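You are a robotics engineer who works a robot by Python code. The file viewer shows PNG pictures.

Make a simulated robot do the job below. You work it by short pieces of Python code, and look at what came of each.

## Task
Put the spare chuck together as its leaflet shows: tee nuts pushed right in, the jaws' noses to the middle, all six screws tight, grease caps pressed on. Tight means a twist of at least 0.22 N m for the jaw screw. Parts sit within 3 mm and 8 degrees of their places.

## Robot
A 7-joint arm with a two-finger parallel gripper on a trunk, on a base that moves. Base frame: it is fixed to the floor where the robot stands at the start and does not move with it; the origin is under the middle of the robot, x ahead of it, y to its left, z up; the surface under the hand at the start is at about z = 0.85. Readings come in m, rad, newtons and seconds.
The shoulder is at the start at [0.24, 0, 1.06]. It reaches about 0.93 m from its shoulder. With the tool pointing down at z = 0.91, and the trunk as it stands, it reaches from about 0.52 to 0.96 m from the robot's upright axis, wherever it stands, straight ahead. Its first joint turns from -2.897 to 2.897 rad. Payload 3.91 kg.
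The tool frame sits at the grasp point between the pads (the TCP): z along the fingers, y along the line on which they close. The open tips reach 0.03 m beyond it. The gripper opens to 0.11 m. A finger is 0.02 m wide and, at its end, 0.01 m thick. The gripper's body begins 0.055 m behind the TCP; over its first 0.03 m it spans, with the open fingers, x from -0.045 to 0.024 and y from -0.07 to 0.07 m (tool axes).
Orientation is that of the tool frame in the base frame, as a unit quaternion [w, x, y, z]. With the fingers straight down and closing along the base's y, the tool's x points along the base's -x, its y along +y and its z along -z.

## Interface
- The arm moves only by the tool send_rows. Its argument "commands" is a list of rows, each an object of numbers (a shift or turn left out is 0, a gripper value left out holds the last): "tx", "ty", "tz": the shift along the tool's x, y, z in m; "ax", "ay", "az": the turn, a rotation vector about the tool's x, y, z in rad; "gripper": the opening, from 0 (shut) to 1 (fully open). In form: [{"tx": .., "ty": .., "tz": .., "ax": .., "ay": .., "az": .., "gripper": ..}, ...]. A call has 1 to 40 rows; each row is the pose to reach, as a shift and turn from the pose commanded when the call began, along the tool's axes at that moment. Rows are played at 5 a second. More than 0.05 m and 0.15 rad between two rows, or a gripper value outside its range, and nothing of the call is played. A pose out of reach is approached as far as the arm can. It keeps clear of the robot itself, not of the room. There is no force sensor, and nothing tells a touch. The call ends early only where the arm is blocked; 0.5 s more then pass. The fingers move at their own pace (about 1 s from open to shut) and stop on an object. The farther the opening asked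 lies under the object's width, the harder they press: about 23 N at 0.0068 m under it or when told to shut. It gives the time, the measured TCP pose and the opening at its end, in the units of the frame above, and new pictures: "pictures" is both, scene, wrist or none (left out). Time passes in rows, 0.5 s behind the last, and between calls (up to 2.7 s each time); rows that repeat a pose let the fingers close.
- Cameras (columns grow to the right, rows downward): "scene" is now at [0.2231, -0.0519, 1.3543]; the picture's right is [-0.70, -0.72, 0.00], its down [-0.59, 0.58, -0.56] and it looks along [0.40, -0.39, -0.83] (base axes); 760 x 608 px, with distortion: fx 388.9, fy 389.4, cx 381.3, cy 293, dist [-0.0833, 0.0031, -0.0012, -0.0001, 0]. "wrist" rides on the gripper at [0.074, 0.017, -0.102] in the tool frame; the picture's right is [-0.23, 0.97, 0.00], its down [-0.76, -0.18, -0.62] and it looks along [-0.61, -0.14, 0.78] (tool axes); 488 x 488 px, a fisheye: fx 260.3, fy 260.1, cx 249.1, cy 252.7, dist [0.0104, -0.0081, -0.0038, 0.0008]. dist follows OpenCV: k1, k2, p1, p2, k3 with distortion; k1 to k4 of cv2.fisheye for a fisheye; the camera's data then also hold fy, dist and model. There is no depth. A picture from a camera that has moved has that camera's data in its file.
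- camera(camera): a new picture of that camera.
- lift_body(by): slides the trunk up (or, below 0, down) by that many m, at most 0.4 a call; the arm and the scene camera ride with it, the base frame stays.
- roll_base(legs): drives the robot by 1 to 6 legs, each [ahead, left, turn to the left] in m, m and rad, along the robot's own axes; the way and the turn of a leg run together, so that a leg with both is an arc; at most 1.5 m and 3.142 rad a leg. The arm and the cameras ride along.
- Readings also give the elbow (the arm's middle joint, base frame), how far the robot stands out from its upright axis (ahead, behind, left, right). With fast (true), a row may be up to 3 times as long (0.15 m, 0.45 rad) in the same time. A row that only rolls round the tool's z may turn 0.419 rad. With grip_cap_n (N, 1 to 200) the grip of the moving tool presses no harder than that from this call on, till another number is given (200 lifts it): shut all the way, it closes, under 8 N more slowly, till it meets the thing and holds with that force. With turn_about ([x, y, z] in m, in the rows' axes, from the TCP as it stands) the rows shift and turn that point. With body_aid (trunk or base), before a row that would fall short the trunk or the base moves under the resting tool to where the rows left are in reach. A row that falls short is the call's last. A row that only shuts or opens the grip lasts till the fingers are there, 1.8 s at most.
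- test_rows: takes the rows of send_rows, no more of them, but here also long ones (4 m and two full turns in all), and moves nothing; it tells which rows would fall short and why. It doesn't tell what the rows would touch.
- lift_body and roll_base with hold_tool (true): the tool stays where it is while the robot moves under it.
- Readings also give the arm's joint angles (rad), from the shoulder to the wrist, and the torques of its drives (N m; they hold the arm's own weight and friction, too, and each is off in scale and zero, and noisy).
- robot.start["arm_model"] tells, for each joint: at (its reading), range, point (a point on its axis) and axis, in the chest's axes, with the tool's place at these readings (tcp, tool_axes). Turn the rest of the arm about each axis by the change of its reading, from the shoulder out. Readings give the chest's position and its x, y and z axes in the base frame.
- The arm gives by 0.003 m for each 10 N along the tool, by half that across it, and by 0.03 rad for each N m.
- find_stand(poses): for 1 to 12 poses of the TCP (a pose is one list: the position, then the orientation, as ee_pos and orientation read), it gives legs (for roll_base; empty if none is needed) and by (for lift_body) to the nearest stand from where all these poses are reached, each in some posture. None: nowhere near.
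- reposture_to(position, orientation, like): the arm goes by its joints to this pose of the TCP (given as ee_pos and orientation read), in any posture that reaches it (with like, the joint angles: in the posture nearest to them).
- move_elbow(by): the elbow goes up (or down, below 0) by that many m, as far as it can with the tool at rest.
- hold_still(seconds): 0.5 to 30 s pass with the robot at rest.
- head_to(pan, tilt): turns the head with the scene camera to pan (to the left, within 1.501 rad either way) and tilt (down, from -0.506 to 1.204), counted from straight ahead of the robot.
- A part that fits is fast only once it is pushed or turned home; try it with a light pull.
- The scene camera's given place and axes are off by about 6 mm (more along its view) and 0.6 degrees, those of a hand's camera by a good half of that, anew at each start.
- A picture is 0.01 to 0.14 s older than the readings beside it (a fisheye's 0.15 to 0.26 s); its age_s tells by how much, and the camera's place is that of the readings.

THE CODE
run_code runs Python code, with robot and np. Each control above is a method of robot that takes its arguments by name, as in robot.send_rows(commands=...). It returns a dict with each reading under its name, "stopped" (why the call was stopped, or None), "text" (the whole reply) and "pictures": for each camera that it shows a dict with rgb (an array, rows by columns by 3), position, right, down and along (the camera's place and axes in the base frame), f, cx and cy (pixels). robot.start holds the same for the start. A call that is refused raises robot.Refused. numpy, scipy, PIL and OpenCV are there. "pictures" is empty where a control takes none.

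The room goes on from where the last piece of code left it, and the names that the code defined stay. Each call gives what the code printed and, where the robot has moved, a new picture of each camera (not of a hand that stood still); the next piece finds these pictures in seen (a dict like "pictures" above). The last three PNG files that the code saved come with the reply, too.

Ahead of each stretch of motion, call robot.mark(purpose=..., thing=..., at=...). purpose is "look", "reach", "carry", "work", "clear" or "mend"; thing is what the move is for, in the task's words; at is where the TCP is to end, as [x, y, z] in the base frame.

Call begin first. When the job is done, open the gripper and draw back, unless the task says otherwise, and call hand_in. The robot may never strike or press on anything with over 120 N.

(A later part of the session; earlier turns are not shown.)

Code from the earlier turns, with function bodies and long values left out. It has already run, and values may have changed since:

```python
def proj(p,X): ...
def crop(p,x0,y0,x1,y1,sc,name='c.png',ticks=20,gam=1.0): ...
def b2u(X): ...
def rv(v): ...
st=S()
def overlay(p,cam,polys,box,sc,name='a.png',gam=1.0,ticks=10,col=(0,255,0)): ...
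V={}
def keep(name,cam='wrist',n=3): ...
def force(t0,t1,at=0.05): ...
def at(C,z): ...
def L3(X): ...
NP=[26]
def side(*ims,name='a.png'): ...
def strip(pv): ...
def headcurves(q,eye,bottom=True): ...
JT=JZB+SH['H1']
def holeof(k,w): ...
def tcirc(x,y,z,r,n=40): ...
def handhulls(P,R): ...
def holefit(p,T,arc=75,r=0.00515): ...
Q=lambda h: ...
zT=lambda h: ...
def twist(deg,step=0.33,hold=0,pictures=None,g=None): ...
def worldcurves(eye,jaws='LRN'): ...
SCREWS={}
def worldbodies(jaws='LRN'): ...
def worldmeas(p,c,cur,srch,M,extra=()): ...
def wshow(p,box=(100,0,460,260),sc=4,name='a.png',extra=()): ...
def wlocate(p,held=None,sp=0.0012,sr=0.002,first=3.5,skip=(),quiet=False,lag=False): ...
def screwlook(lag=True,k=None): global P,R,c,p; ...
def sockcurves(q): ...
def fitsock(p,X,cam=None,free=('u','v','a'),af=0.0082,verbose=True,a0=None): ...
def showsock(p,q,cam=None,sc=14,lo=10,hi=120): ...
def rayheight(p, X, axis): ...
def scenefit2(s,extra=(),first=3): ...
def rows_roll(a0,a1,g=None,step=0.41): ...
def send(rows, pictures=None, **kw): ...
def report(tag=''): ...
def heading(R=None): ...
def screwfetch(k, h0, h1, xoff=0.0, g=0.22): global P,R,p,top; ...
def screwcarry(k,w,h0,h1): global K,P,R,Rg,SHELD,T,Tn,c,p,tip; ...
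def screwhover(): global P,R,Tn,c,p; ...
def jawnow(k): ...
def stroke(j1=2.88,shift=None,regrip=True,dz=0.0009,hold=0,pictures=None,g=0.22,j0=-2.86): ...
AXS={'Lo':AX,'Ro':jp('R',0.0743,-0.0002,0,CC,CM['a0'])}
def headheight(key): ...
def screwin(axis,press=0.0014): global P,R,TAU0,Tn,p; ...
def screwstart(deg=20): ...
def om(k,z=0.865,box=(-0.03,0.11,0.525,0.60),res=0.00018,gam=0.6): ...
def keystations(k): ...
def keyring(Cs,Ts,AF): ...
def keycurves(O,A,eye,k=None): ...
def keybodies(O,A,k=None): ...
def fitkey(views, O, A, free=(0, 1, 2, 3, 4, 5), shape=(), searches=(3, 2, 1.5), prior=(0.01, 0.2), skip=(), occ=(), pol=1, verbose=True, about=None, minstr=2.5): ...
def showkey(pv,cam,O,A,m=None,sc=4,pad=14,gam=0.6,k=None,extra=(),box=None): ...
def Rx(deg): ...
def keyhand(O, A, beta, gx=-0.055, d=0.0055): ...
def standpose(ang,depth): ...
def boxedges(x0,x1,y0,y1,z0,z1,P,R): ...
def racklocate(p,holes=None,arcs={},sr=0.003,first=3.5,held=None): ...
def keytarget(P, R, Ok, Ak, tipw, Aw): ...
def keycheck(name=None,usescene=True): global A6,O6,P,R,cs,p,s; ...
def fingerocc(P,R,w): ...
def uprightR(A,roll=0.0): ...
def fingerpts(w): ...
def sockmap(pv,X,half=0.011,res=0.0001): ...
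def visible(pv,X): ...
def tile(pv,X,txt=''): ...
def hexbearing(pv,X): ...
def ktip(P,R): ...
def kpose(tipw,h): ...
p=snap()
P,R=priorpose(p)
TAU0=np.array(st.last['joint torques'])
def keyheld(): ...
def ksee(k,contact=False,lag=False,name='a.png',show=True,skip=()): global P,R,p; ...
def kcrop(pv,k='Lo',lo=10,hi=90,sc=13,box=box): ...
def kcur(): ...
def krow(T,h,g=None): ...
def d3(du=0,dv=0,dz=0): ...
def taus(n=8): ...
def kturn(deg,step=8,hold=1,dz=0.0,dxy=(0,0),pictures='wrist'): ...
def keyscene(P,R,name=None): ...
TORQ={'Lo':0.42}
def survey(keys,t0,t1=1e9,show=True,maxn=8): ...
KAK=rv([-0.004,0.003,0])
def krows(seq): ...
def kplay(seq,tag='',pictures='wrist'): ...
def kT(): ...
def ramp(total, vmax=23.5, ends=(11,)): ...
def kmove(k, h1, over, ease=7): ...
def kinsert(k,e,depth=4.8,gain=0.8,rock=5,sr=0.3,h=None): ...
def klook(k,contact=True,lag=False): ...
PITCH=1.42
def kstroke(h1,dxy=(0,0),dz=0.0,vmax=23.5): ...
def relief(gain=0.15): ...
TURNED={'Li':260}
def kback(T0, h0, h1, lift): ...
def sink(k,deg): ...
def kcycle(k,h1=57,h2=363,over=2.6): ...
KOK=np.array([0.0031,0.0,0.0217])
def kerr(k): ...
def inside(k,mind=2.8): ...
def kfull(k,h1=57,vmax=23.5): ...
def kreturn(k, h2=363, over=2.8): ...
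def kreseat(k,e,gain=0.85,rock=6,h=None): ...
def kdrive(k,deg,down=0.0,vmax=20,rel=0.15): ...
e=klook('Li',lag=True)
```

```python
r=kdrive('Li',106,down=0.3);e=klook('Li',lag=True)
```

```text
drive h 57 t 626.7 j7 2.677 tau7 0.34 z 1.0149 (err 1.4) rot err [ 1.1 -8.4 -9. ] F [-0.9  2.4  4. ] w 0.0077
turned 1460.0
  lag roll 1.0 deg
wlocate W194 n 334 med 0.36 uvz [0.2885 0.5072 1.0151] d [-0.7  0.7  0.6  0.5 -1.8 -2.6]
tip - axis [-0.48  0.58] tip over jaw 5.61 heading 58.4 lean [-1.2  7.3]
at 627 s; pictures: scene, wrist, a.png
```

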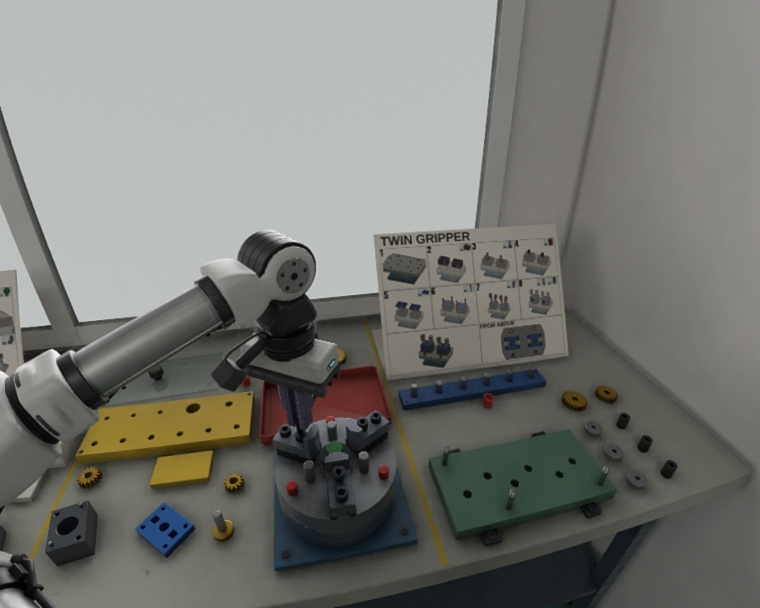

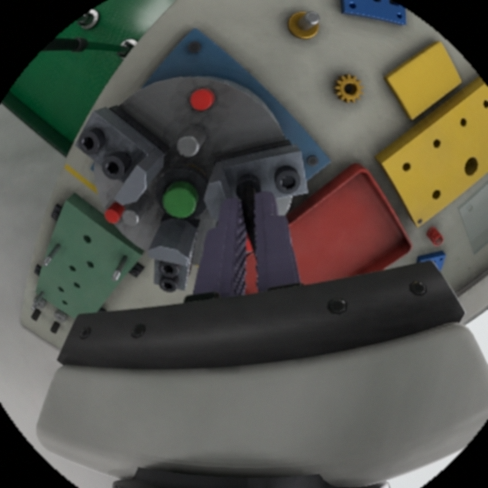

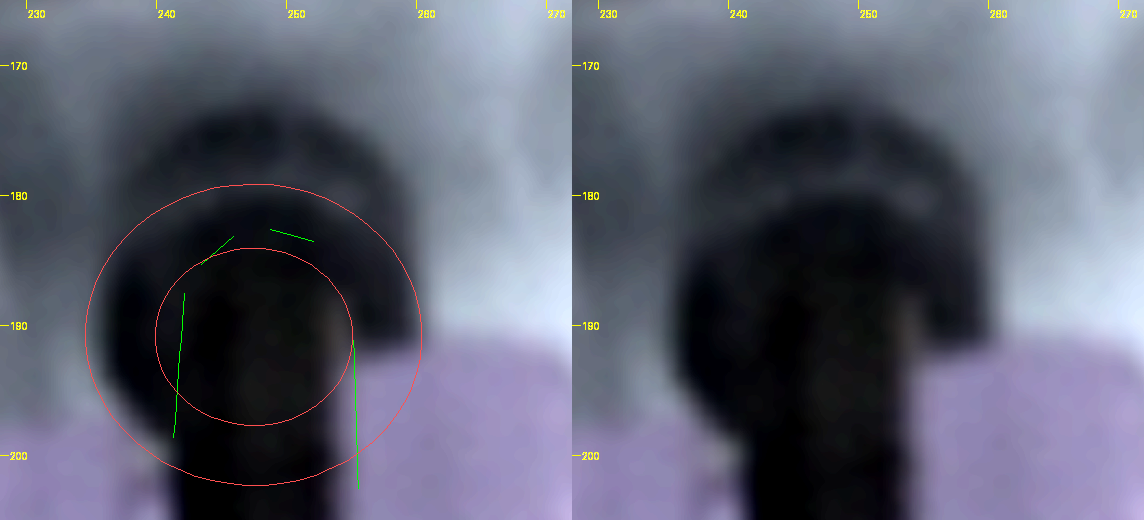

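```python
am=robot.start['arm_model'];print(am['joints'][6] if 'joints' in am else am)
for a in(15,20,25,30,35):
    T0=kT();rows=krows([(T0,st.h-a*(i+1)/5) for i in range(5)]);print(a,robot.test_rows(commands=rows)['text'][:200])
```

```text
{'at': [0.36442, 2.05879, 0.85556, 1.87344, 0.82135, 1.99631, 0.54926], 'range': [[-2.86234, 2.86234], [-1.15192, 2.16421], [-2.56563, 2.56563], [0.03491, 2.56563], [-2.86234, 2.86234], [-2.00713, 2.00713], [-3.00197, 3.00197]], 'point': [[0.1, 0.0, 0.1], [0.1, 0.0, 0.0], [0.1891, -0.034, 0.0506], [0.3775, -0.1343, 0.1892], [0.3099, -0.2059, 0.2587], [0.1197, -0.3222, 0.3599], [0.1197, -0.3222, 0.2899]], 'axis': [[0.0, 0.0, -1.0], [-0.3564, -0.9343, 0.0], [0.8253, -0.3148, 0.4689], [0.097, -0.7389, -0.6668], [-0.777, -0.4749, 0.4132], [0.5215, -0.8533, -0.0002], [-0.0005, -0.0001, -1.0]], 'slides': [False, False, False, False, False, False, False], 'tcp': [0.1196, -0.3222, 0.1549], 'tool_axes': [[-1.0, 0.0007, 0.0005], [0.0007, 1.0, -0.0001], [-0.0005, -0.0001, -1.0]]}
15 every row is in reach
20 every row is in reach
25 every row is in reach
30 would fall short: row 5 (row 5: joint 6, 7 at its end (1 is at the shoulder); short by 0.001 m and 0.122 rad; another posture of the arm reaches the last pose; with body_aid the robot looks for a plac
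35 would fall short: row 4, 5 (row 4: joint 6, 7 at its end (1 is at the shoulder); short by 0.0 m and 0.105 rad; another posture of the arm reaches the last pose; with body_aid the robot looks for a pla
at 627 s; pictures: scene, wrist
```

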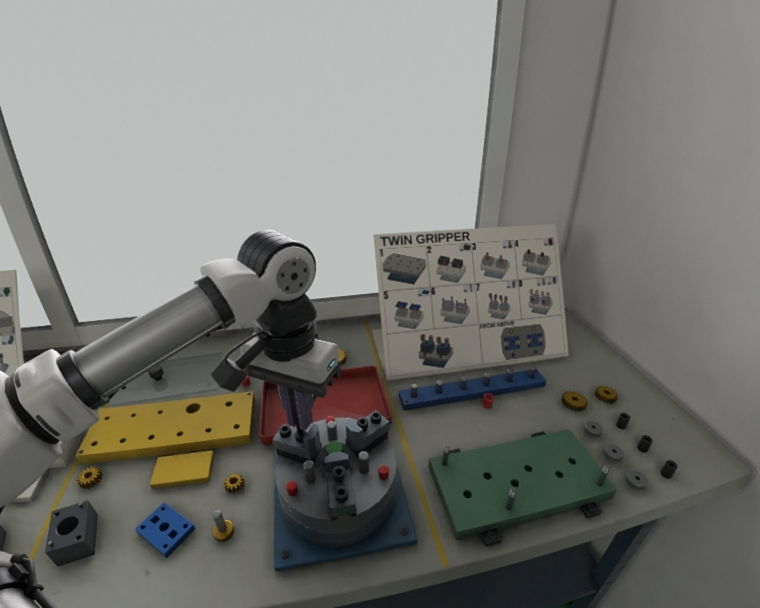

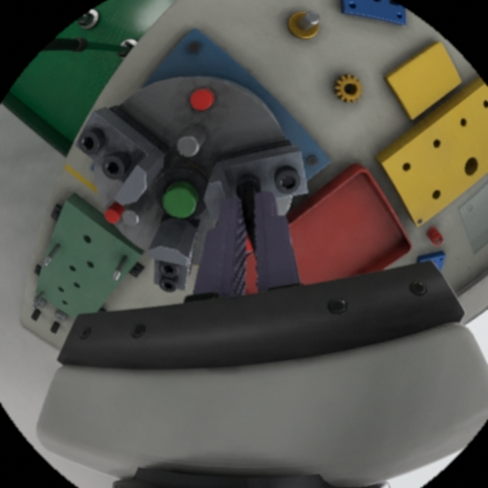

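```python
r=kdrive('Li',17,down=-0.4,vmax=6);e=klook('Li');print(st.q)
```

```text
drive h 40 t 627.8 j7 2.967 tau7 0.30 z 1.0141 (err 0.2) rot err [ 5.6 -2.9 -9.2] F [-0.4  0.7  1.1] w 0.008
turned 1477.0
wlocate W195 n 285 med 0.49 uvz [0.2896 0.5075 1.0145] d [ 0.7 -0.2  0.6  1.6 -1.1  2.2]
tip - axis [-0.04  1.  ] tip over jaw 4.99 heading 40.7 lean [ 1.2 -0.9]
[-1.063  1.709  1.213  2.037  1.274  1.815  2.967]
at 628 s; pictures: scene, wrist, a.png
```

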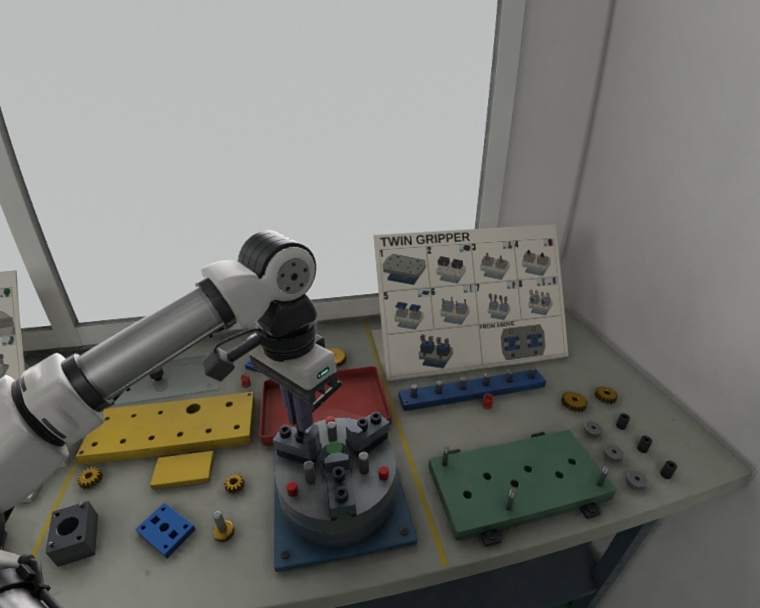

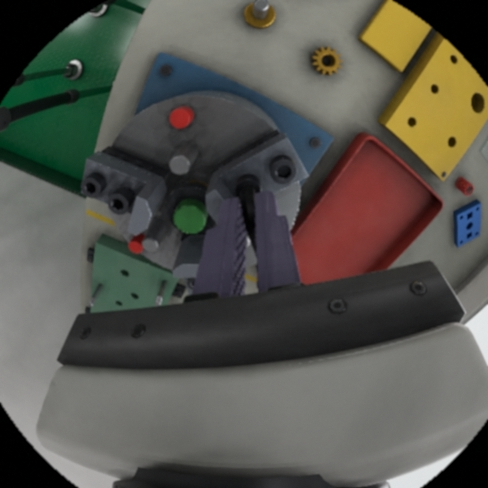

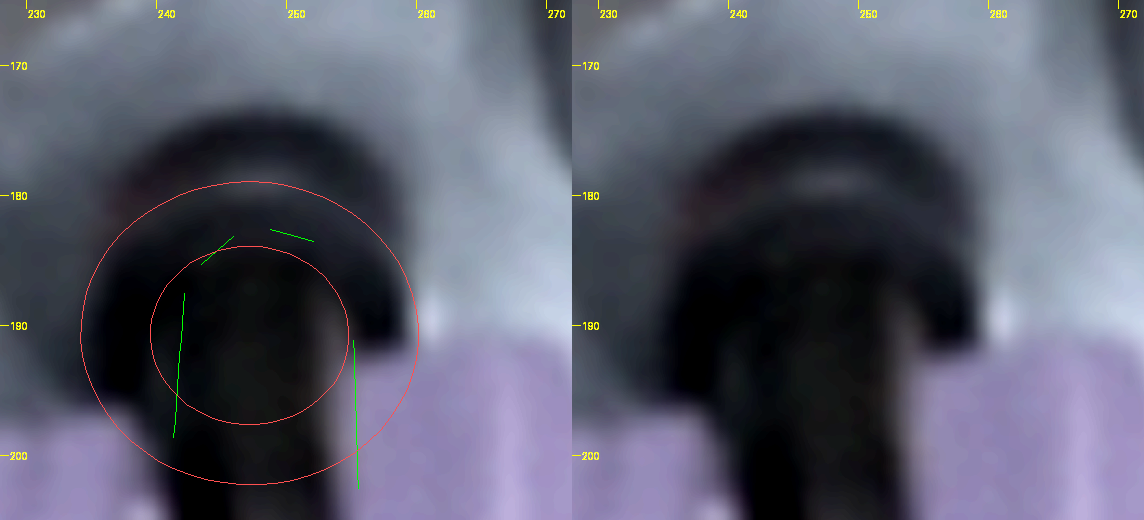

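```python
s=keep('S_k%d'%NP[0],'scene');cs=scenefit2(s,handhulls(P,R))
ims=[]
L_=[]
for lag,col in((0,(0,255,0)),(5,(255,255,0)),(10,(0,255,255))):
    A_=R@rv([0,0,-np.radians(lag)])@KAK;O_=P+R@(KOK+[-0.006,0,0])+0.006*A_[:,0];L_.append((np.array([O_-0.01*A_[:,0],O_-0.0895*A_[:,0]]),col))
uv=proj(cs,L_[0][0]);bx=(uv[:,0].min()-25,uv[:,1].min()-15,uv[:,0].max()+20,uv[:,1].max()+25)
side(overlay(s,cs,L_,bx,10,None,0.7),crop(p,215,170,285,300,7,None,10,0.6),crop(V['W194'],215,170,285,300,7,None,10,0.6),name='b.png')
```

```text
scene fit n 375 med 0.27 [ 1.1  1.6 -2.3 -4.6 -0.6 -2.4]
at 628 s; pictures: b.png
```

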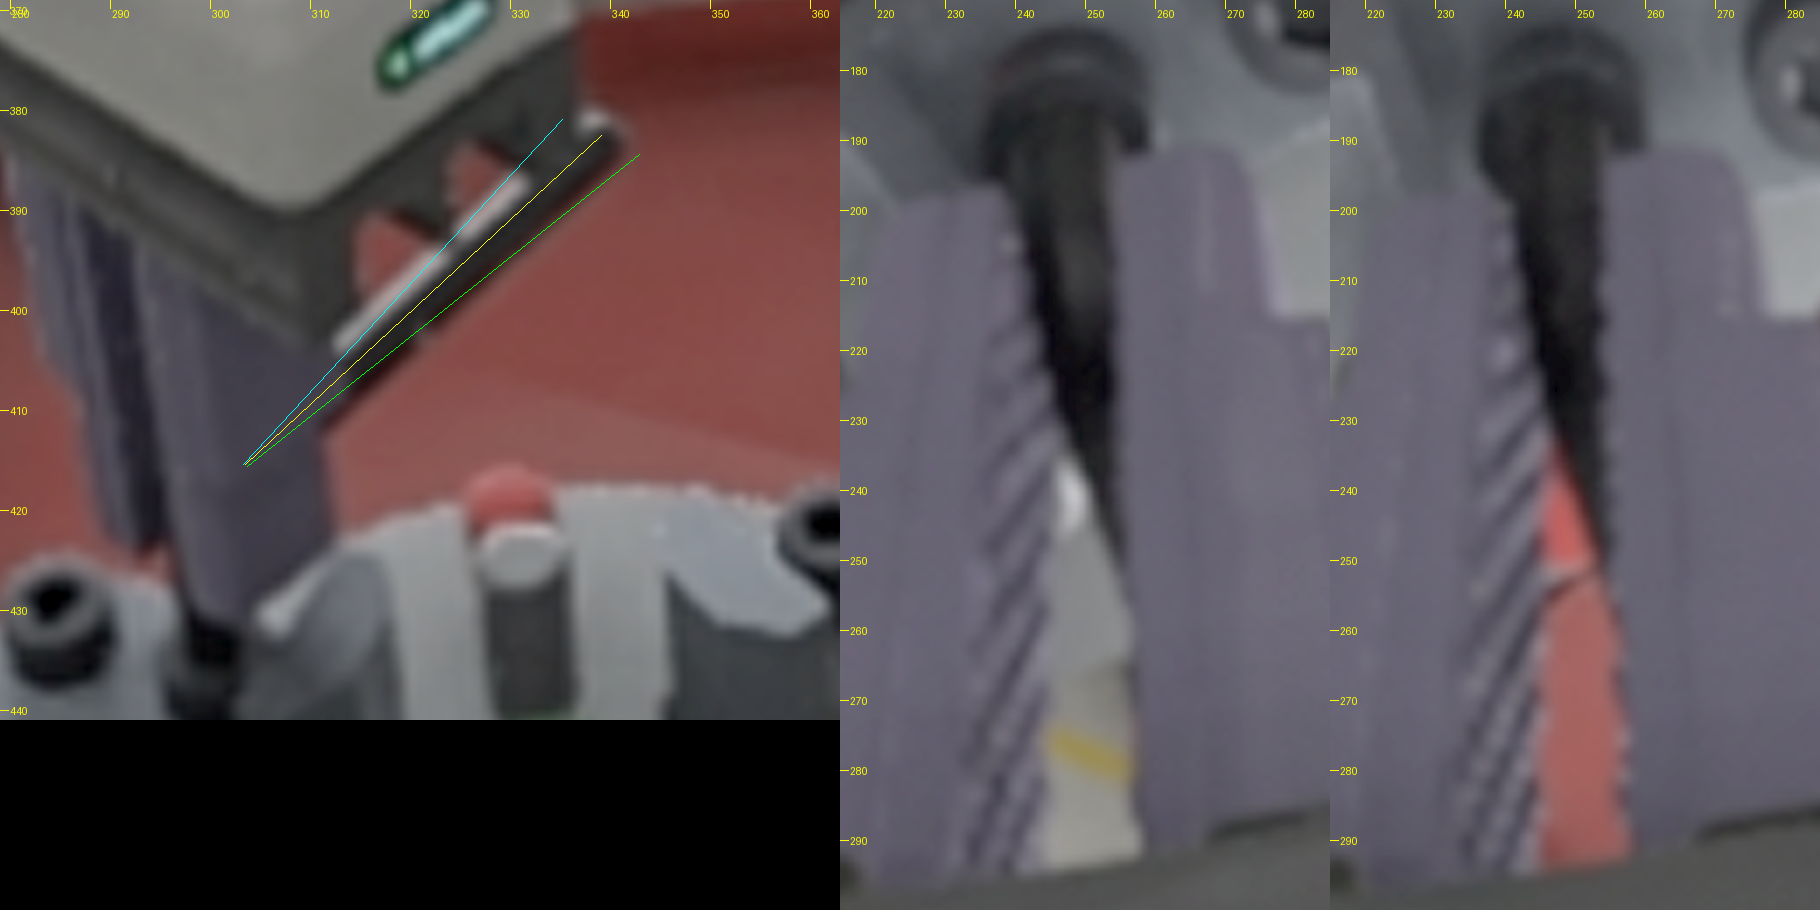

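```python
T0=kT();lift=(SCREWS['Li'][2]-ktip(P,R)[2])*1e3+3.2
seq=[(T0,st.h+7)]+kback(T0,st.h+7,351,lift)
r=kplay(seq,'back');e=klook('Li',contact=False);keyscene(P,R,'b.png')
```

```text
back h 351 t 632.2 j7 -2.375 tau7 0.12 z 1.0241 (err 2.0) rot err [-5.  -3.9  2.9] F [ 0.1 -0.1  1.2] w 0.0076
wlocate W196 n 176 med 0.30 uvz [0.2902 0.5051 1.0226] d [ 0.7 -0.5 -0.9 -0.2 -0.  -1. ]
tip - axis [-0.17  1.43] tip over jaw 13.07 heading 350.8 lean [1.1 7. ]
scene fit n 398 med 0.29 [ 1.1  1.3 -2.3 -4.1 -0.7 -2.3]
  key turn in hand (deg) [ 0.11 -0.14 -1.4 ]
at 632 s; pictures: scene, wrist, a.png, b.png
```

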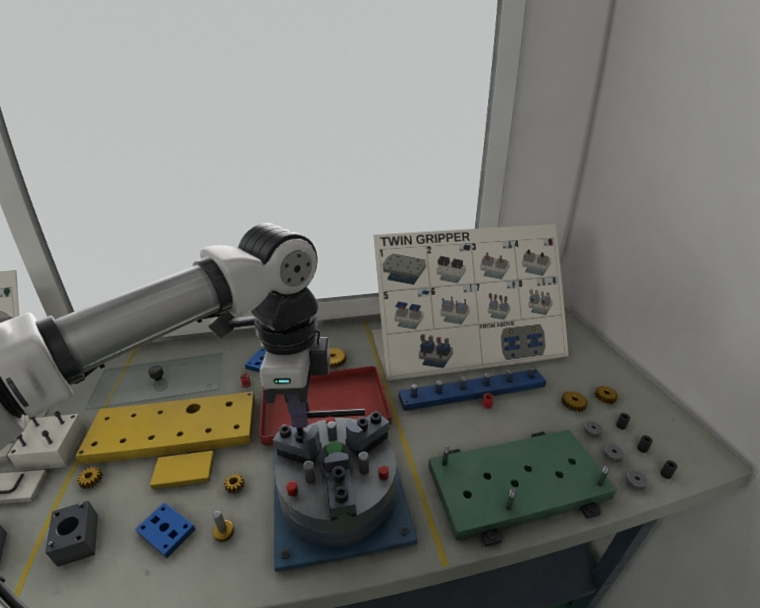

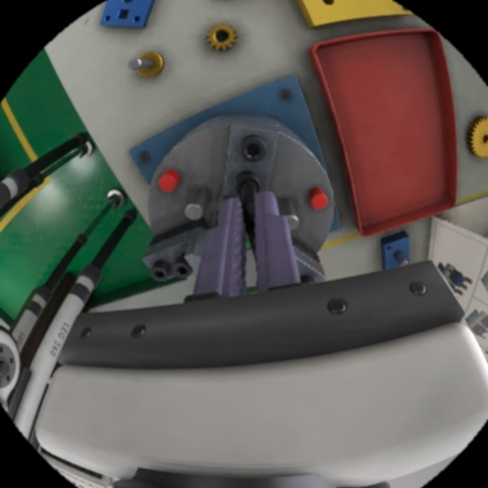

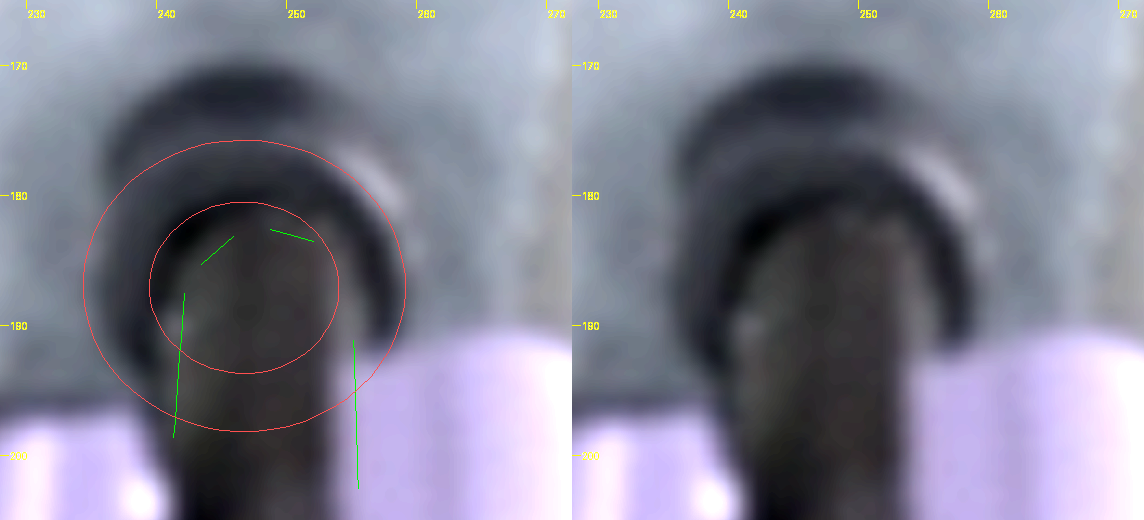

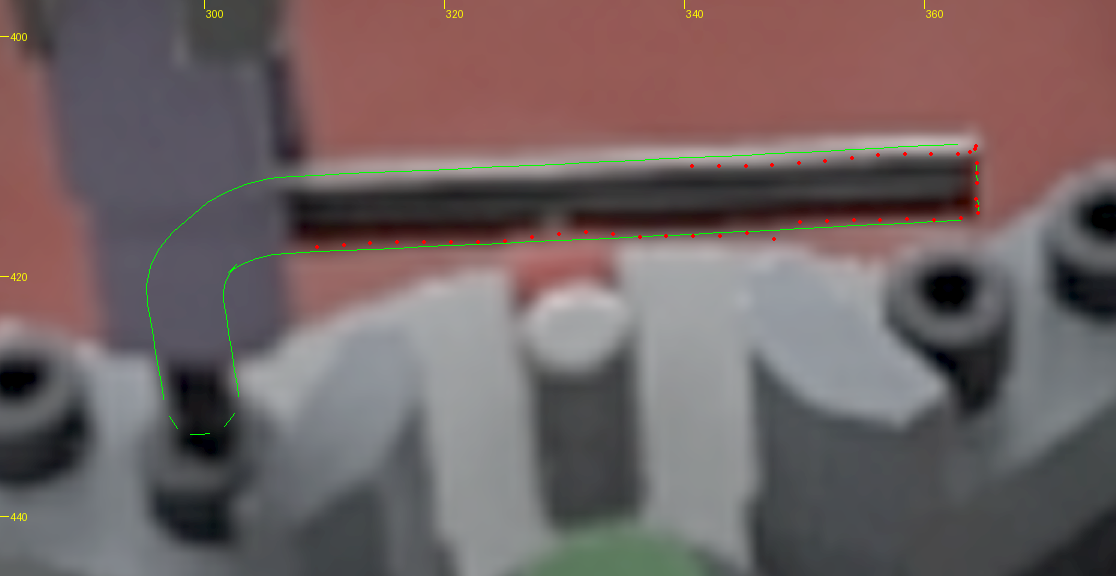

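```python
KOK=np.array([0.0035,0.0,0.0217])
def perr(v):
    k_=np.array([0.0035,0,0.052]);return b2u((v['pose'][0]+v['pose'][1]@k_)-(v['cp']+v['cR']@k_))*1e3,b2u((v['tp']+v['tR']@k_)-(v['cp']+v['cR']@k_))*1e3
for i in range(168,NP[0]+1):
    v=V['W%d'%i];a,b=perr(v);print(i,v['t'],'h %.0f'%(heading(v['cR'])%360),'contact' if v.get('contact') else 'free   ','vision-cmd',np.round(a,2),'read-cmd',np.round(b,2),np.round(v['q'],3))
```

```text
168 565.7 h 293 free    vision-cmd [ 1.16 -0.13  1.32] read-cmd [1.22 0.07 1.63] [-1.157  1.895  1.302  2.005  1.161  1.658 -1.314]
169 566.6 h 293 free    vision-cmd [0.19 0.41 0.99] read-cmd [-0.18 -0.51  1.76] [-1.162  1.89   1.311  2.009  1.171  1.653 -1.311]
170 567.9 h 293 contact vision-cmd [-0.09  0.59  4.7 ] read-cmd [ 0.71 -0.23  6.67] [-1.162  1.89   1.312  2.014  1.176  1.649 -1.314]
171 569.2 h 293 contact vision-cmd [-0.04 -0.62  1.6 ] read-cmd [-0.92 -0.5   1.47] [-1.162  1.89   1.318  2.018  1.175  1.644 -1.312]
172 570.3 h 293 contact vision-cmd [-0.21  0.22  1.24] read-cmd [0.87 0.05 1.87] [-1.162  1.888  1.325  2.023  1.18   1.641 -1.314]
173 571.3 h 273 contact vision-cmd [0.79 2.4  1.63] read-cmd [ 1.15 -0.43  2.05] [-1.145  1.843  1.292  2.016  1.206  1.7   -0.99 ]
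174 572.2 h 263 contact vision-cmd [0.31 0.4  1.11] read-cmd [ 0.19 -0.6   0.96] [-1.143  1.817  1.278  2.016  1.218  1.717 -0.813]
175 573.2 h 243 contact vision-cmd [0.41 0.47 1.14] read-cmd [ 0.32 -0.7   1.56] [-1.147  1.822  1.286  2.019  1.222  1.707 -0.463]
176 574.3 h 223 contact vision-cmd [0.44 0.62 1.3 ] read-cmd [ 0.36 -0.24  0.74] [-1.133  1.78   1.265  2.011  1.244  1.751 -0.12 ]
177 575.8 h 198 contact vision-cmd [0.54 0.47 0.83] read-cmd [ 0.08 -0.69  1.87] [-1.138  1.785  1.264  2.012  1.246  1.744  0.321]
178 577.0 h 173 contact vision-cmd [0.39 0.34 0.95] read-cmd [0.29 0.42 1.15] [-1.134  1.792  1.272  2.005  1.244  1.738  0.757]
179 578.1 h 153 contact vision-cmd [0.16 0.57 0.47] read-cmd [0.32 0.63 0.96] [-1.138  1.808  1.281  1.998  1.232  1.721  1.117]
180 581.6 h 324 free    vision-cmd [-0.19  0.01 -0.22] read-cmd [-0.28 -0.97  0.2 ] [-1.14   1.944  1.304  2.042  1.122  1.62  -1.904]
181 583.7 h 324 contact vision-cmd [-0.65 -0.06  0.17] read-cmd [-1.07 -0.25  0.7 ] [-1.122  1.88   1.293  2.047  1.166  1.662 -1.929]
182 586.8 h 57 contact vision-cmd [-0.8  -0.21  1.55] read-cmd [ 0.03 -0.03  1.24] [-1.086  1.778  1.244  2.039  1.237  1.756  2.7  ]
183 590.9 h 3 free    vision-cmd [-0.38 -0.41  0.07] read-cmd [ 0.65 -0.09  0.28] [-1.138  1.955  1.321  2.039  1.115  1.6   -2.576]
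184 592.8 h 3 contact vision-cmd [-0.95 -0.47  0.17] read-cmd [ 0.47 -0.71  0.7 ] [-1.136  1.946  1.332  2.042  1.127  1.597 -2.585]
185 599.9 h 3 free    vision-cmd [-0.73 -0.58 -0.2 ] read-cmd [ 0.66 -0.78  1.61] [-1.143  1.979  1.333  2.035  1.1    1.583 -2.566]
186 601.8 h 3 contact vision-cmd [-0.79 -0.25  0.62] read-cmd [ 0.04 -0.19  0.73] [-1.124  1.915  1.318  2.039  1.147  1.628 -2.59 ]
187 608.9 h 3 free    vision-cmd [-0.03  0.29 -0.45] read-cmd [ 0.65  0.14 -0.24] [-1.134  1.958  1.326  2.039  1.121  1.599 -2.58 ]
188 610.8 h 3 contact vision-cmd [-0.15  0.25  0.92] read-cmd [ 0.67 -0.15  1.35] [-1.138  1.941  1.33   2.047  1.134  1.595 -2.588]
189 614.3 h 57 contact vision-cmd [-0.58  0.33  2.09] read-cmd [-0.37  0.06  2.66] [-1.079  1.763  1.237  2.04   1.248  1.773  2.693]
190 618.4 h 3 free    vision-cmd [-1.36 -0.13 -0.2 ] read-cmd [ 0.3  -1.25  1.22] [-1.145  1.97   1.34   2.04   1.11   1.578 -2.566]
191 620.3 h 3 contact vision-cmd [-0.04 -0.33  5.87] read-cmd [ 0.21 -0.28  7.19] [-1.124  1.906  1.309  2.046  1.157  1.632 -2.601]
192 621.7 h 3 contact vision-cmd [-0.11 -0.69  0.48] read-cmd [1.54 0.1  1.06] [-1.129  1.911  1.314  2.047  1.154  1.623 -2.601]
193 624.8 h 163 contact vision-cmd [-0.59 -0.24  1.05] read-cmd [-1.43 -0.55  1.66] [-1.105  1.791  1.257  2.047  1.232  1.742  0.862]
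194 626.7 h 57 contact vision-cmd [-0.41  0.12  1.55] read-cmd [0.12 0.97 1.34] [-1.073  1.735  1.223  2.04   1.264  1.789  2.677]
195 627.8 h 40 contact vision-cmd [0.16 0.19 0.54] read-cmd [ 0.41 -0.88  0.16] [-1.063  1.709  1.213  2.037  1.274  1.815  2.967]
196 632.2 h 351 free    vision-cmd [0.03 0.62 0.41] read-cmd [ 0.4  -0.93  1.95] [-1.133  1.93   1.311  2.037  1.134  1.621 -2.375]
at 632 s; pictures: none, as the robot has not moved
```

```python
EMEAN=np.array([-0.43,-0.15])*1e-3
def aim(k,w=0.4):
    last=b2u(ktip(P,R)-kT())[:2];pred=EMEAN+w*(last-EMEAN);e=b2u(kT()-AXS[k])[:2]+pred;print('aim shift',np.round(-e*1e3,2));return e
r=kinsert('Li',aim('Li'),gain=1.0,depth=5.3,sr=0.4);e=klook('Li');inside('Li')
```

```text
aim shift [ 0.84 -1.03]
insert h 351 t 634.3 j7 -2.386 tau7 0.09 z 1.0151 (err 1.3) rot err [-4.4  0.5  0.4] F [-3.4 -0.7  2.5] w 0.0076
wlocate W197 n 158 med 0.31 uvz [0.2907 0.5035 1.0148] d [ 0.4  0.5 -0.6  0.3  0.3 -0.8]
tip - axis [-0.27  0.02] tip over jaw 5.32 heading 351.0 lean [-2.1  8.3]
depth 4.7 OK
at 634 s; pictures: scene, wrist, a.png
```

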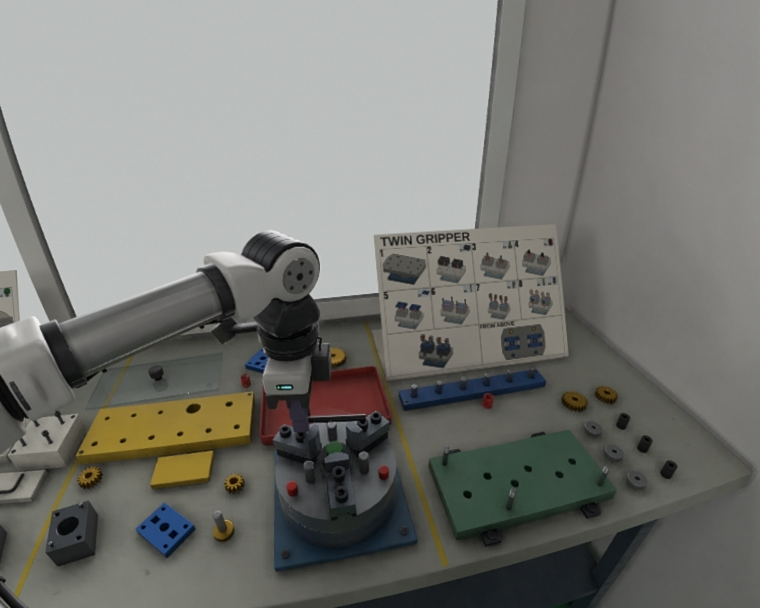

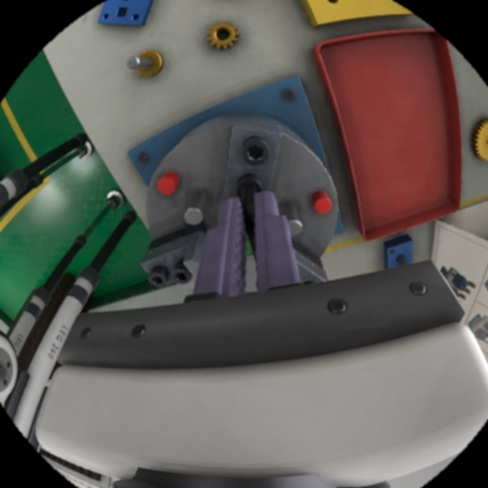

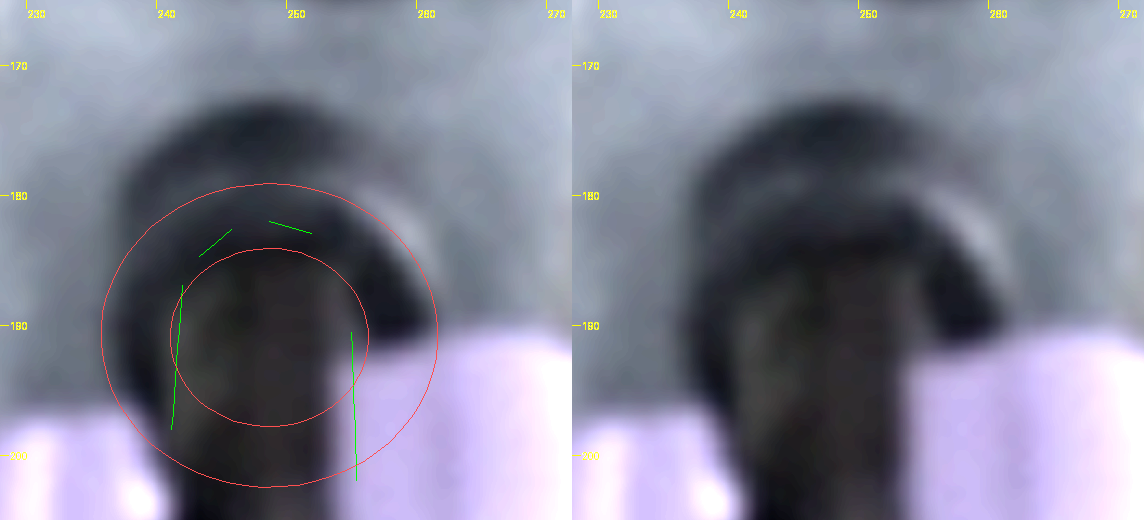

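```python
def ydir(h): return np.array([np.cos(np.radians(h+90)),np.sin(np.radians(h+90))])
st.pre=0.0
def ktight(k,deg,pre=0.6,vmax=10,down=0.0,fy=3.0):
    # turn while the hand presses across the pads (toward tool -y) by `pre` mm; other side loads are eased
    F=force(TAU0,st.last['joint torques']);want=ydir(st.h)*(fy if st.pre>0 else 0);rel=np.clip(0.14*(F[:2]-want),-0.6,0.6)
    B=kT()+d3(*(st.pre*ydir(st.h)))+d3(*rel);a=ramp(deg,vmax,ends=(min(8,vmax),));seq=[]
    for i,x in enumerate(a):
        f=(i+1)/len(a);pr=st.pre+(pre-st.pre)*min(1,1.5*f);seq.append((B+d3(*(-pr*ydir(st.h-x)),-down*min(1,2*f)),st.h-x))
    st.pre=pre;r=kplay(seq+[seq[-1]]*2,'tight');TURNED[k]=TURNED.get(k,0)+deg;F=force(TAU0,r['joint torques']);print('   Fy %.1f'%(F[:2]@ydir(st.h)),'torque over idle %.2f'%(r['joint torques'][6]-0.095));return r
r=ktight('Li',50);e=klook('Li');keyscene(P,R,'b.png')
```

```text
tight h 301 t 636.1 j7 -1.562 tau7 0.41 z 1.0152 (err 1.4) rot err [-7.4  6.7 -6.7] F [6.6 8.3 3.5] w 0.0119
   Fy 9.9 torque over idle 0.31
wlocate W198 n 197 med 0.55 uvz [0.2898 0.504  1.0136] d [ 1.  -0.  -1.1  1.   0.6  4.2]
tip - axis [0.72 3.12] tip over jaw 4.11 heading 301.6 lean [ 4.2 12.9]
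scene fit n 361 med 0.25 [ 0.9  1.  -1.6 -3.1 -0.7 -2.4]
  key turn in hand (deg) [ 0.   -1.24 -2.65]
at 636 s; pictures: scene, wrist, a.png, b.png
```

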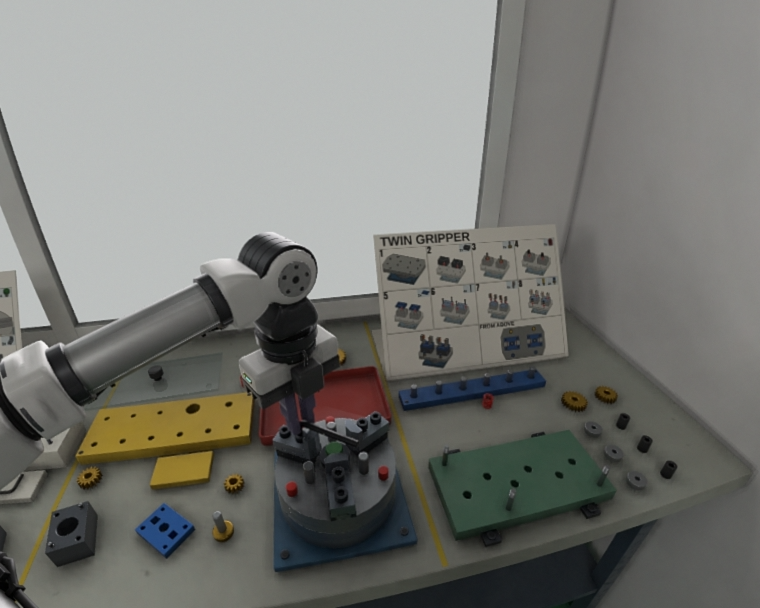

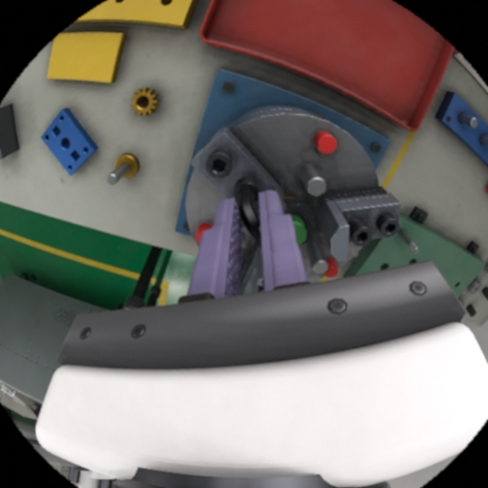

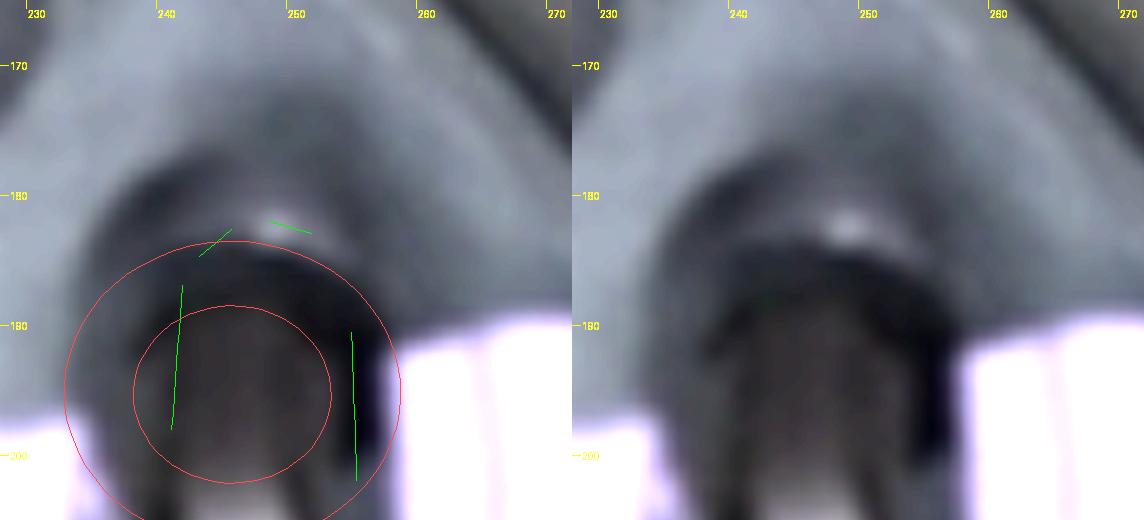

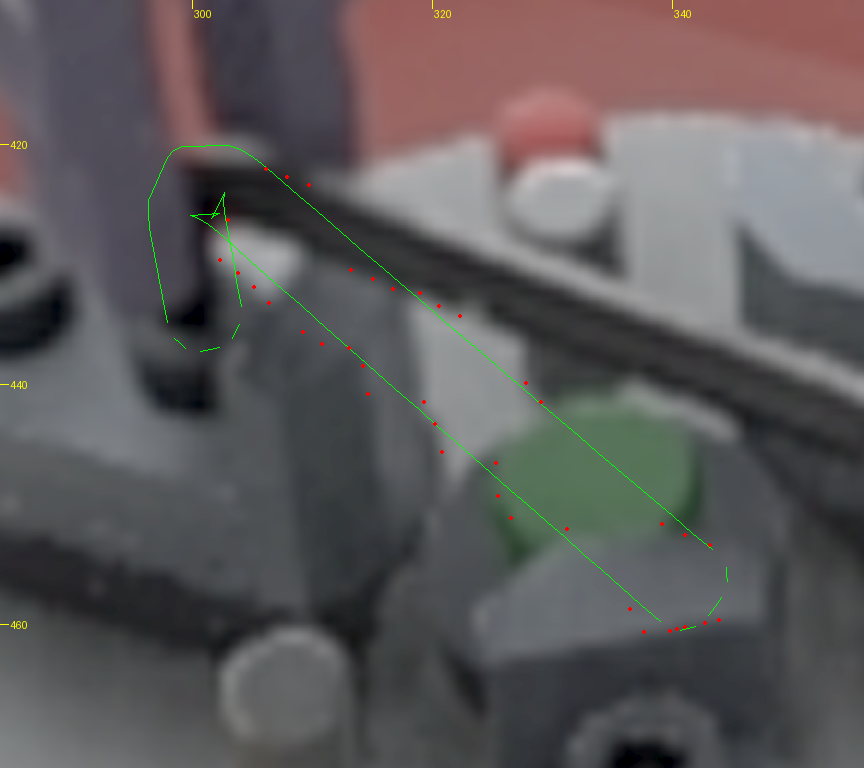

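```python
TORQ['Li']=0.41
B=kT()+d3(*(st.pre*ydir(st.h)));h0=st.h;seq=[(B+d3(*(-st.pre*(1-f)*ydir(h0+24*f)),0.3*f),h0+24*f) for f in(0.25,0.5,0.75,1)];st.pre=0.0
r=kplay(seq+[seq[-1]]*2,'unwind');e=klook('Li')
s=keep('S_k%d'%NP[0],'scene');cs=scenefit2(s,handhulls(P,R));showkey(s,cs,P+R@KOK,R@KAK,None,sc=12,pad=12).save('b.png')
```

```text
unwind h 325 t 637.3 j7 -1.957 tau7 0.06 z 1.0157 (err 1.6) rot err [-2.7  5.7  3.5] F [-0.9  0.5  0.7] w 0.0077
wlocate W199 n 196 med 0.32 uvz [0.2897 0.5016 1.0141] d [ 0.3  0.3 -1.8 -0.8 -0.4 -2.7]
tip - axis [-0.76 -0.34] tip over jaw 4.64 heading 324.7 lean [-2.9 10.3]
scene fit n 410 med 0.27 [ 1.   1.3 -2.4 -3.9 -1.1 -2.8]
at 637 s; pictures: scene, wrist, a.png, b.png
```

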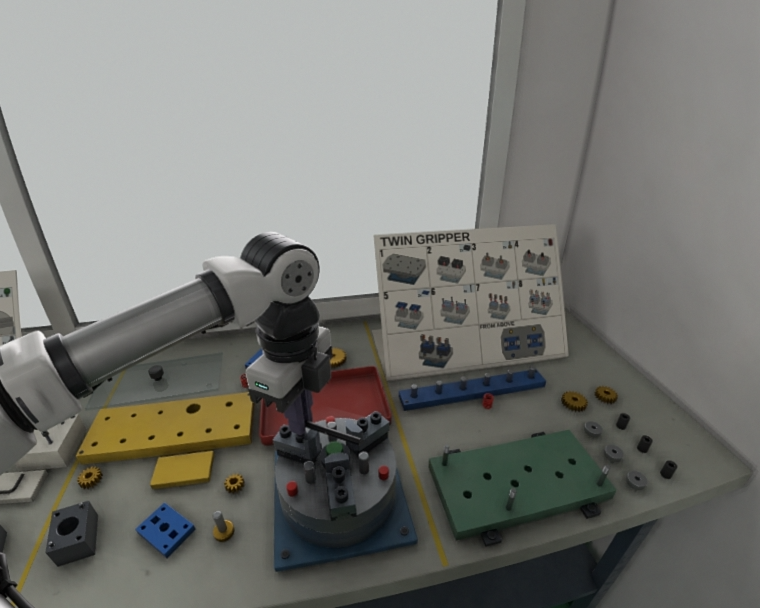

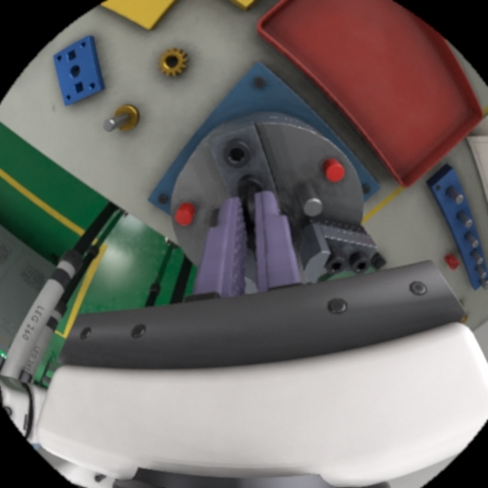

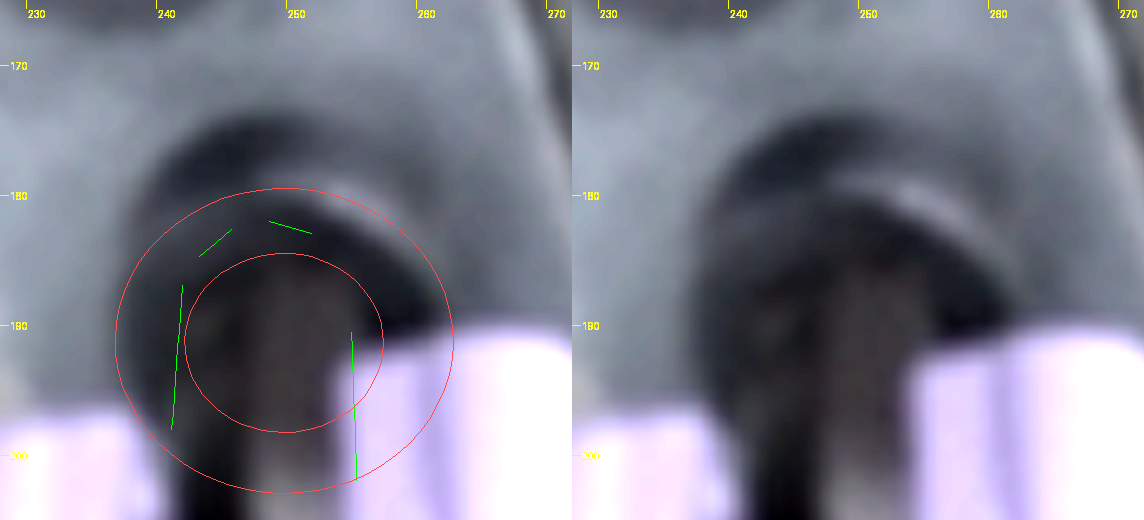

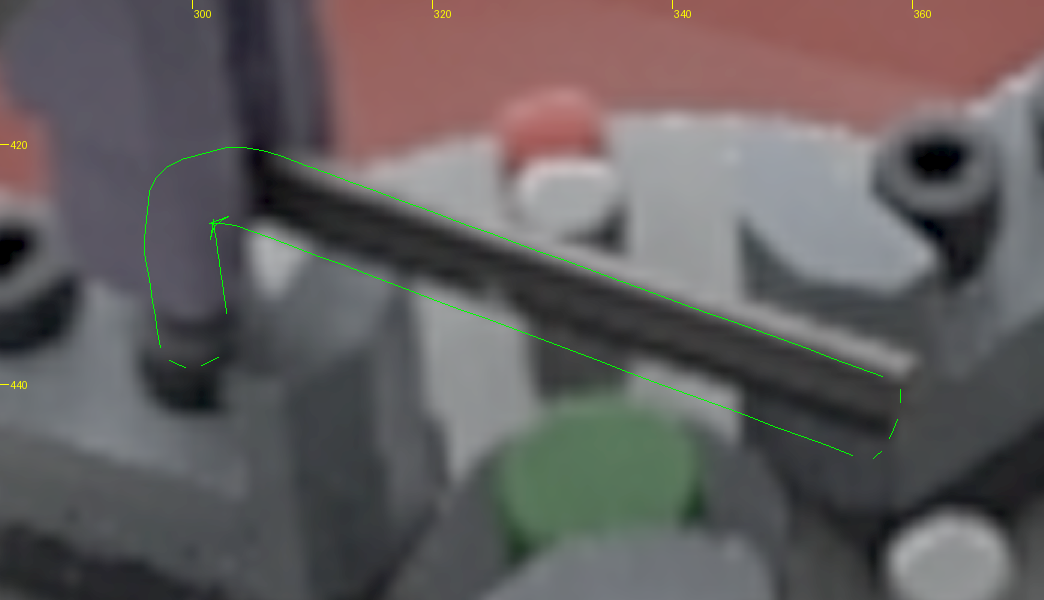

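```python
seq=kmove('Ri',372,3.5,ease=2)
for T,h in seq: print(np.round(b2u(T),4),round(h))
print(robot.test_rows(commands=krows(seq))['text'][:300])
robot.mark(purpose='carry',thing='hex key to the inner right jaw screw',at=L3(kpose(*seq[-1])[0]))
r=kplay(seq+[seq[-1]],'hover');e=klook('Ri',contact=False);print(st.q);keyscene(P,R,'b.png')
```

```text
[0.2872 0.5041 0.9619] 327
[0.2872 0.5041 0.9659] 327
[0.2872 0.5041 0.9739] 327
[0.2872 0.5041 0.9832] 327
[0.293  0.5042 0.9832] 334
[0.3088 0.5043 0.9832] 342
[0.3304 0.5044 0.9832] 350
[0.352  0.5046 0.9832] 357
[0.3679 0.5047 0.9832] 364
[0.3736 0.5047 0.9832] 372
[0.3736 0.5047 0.9794] 372
[0.3736 0.5047 0.9755] 372
[0.3736 0.5047 0.9755] 372
[0.3736 0.5047 0.9755] 372
every row is in reach
hover h 372 t 640.4 j7 -2.911 tau7 0.09 z 1.0292 (err 1.5) rot err [ 1.3 -6.2  3. ] F [ 0.7  0.2 -1.3] w 0.0077
wlocate W200 n 443 med 0.40 uvz [0.376  0.5045 1.0283] d [ 0.6  0.7 -0.3 -0.1  0.5 -0. ]
tip - axis [-0.94 -0.88] tip over jaw 18.78 heading 11.9 lean [0.4 2.4]
[-0.923  1.997  1.346  2.007  1.091  1.576 -2.911]
scene fit n 416 med 0.27 [ 0.5  0.1 -2.  -3.6 -0.   0.9]
  key turn in hand (deg) [-0.   -0.93 -0.49]
at 640 s; pictures: scene, wrist, a.png, b.png
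```

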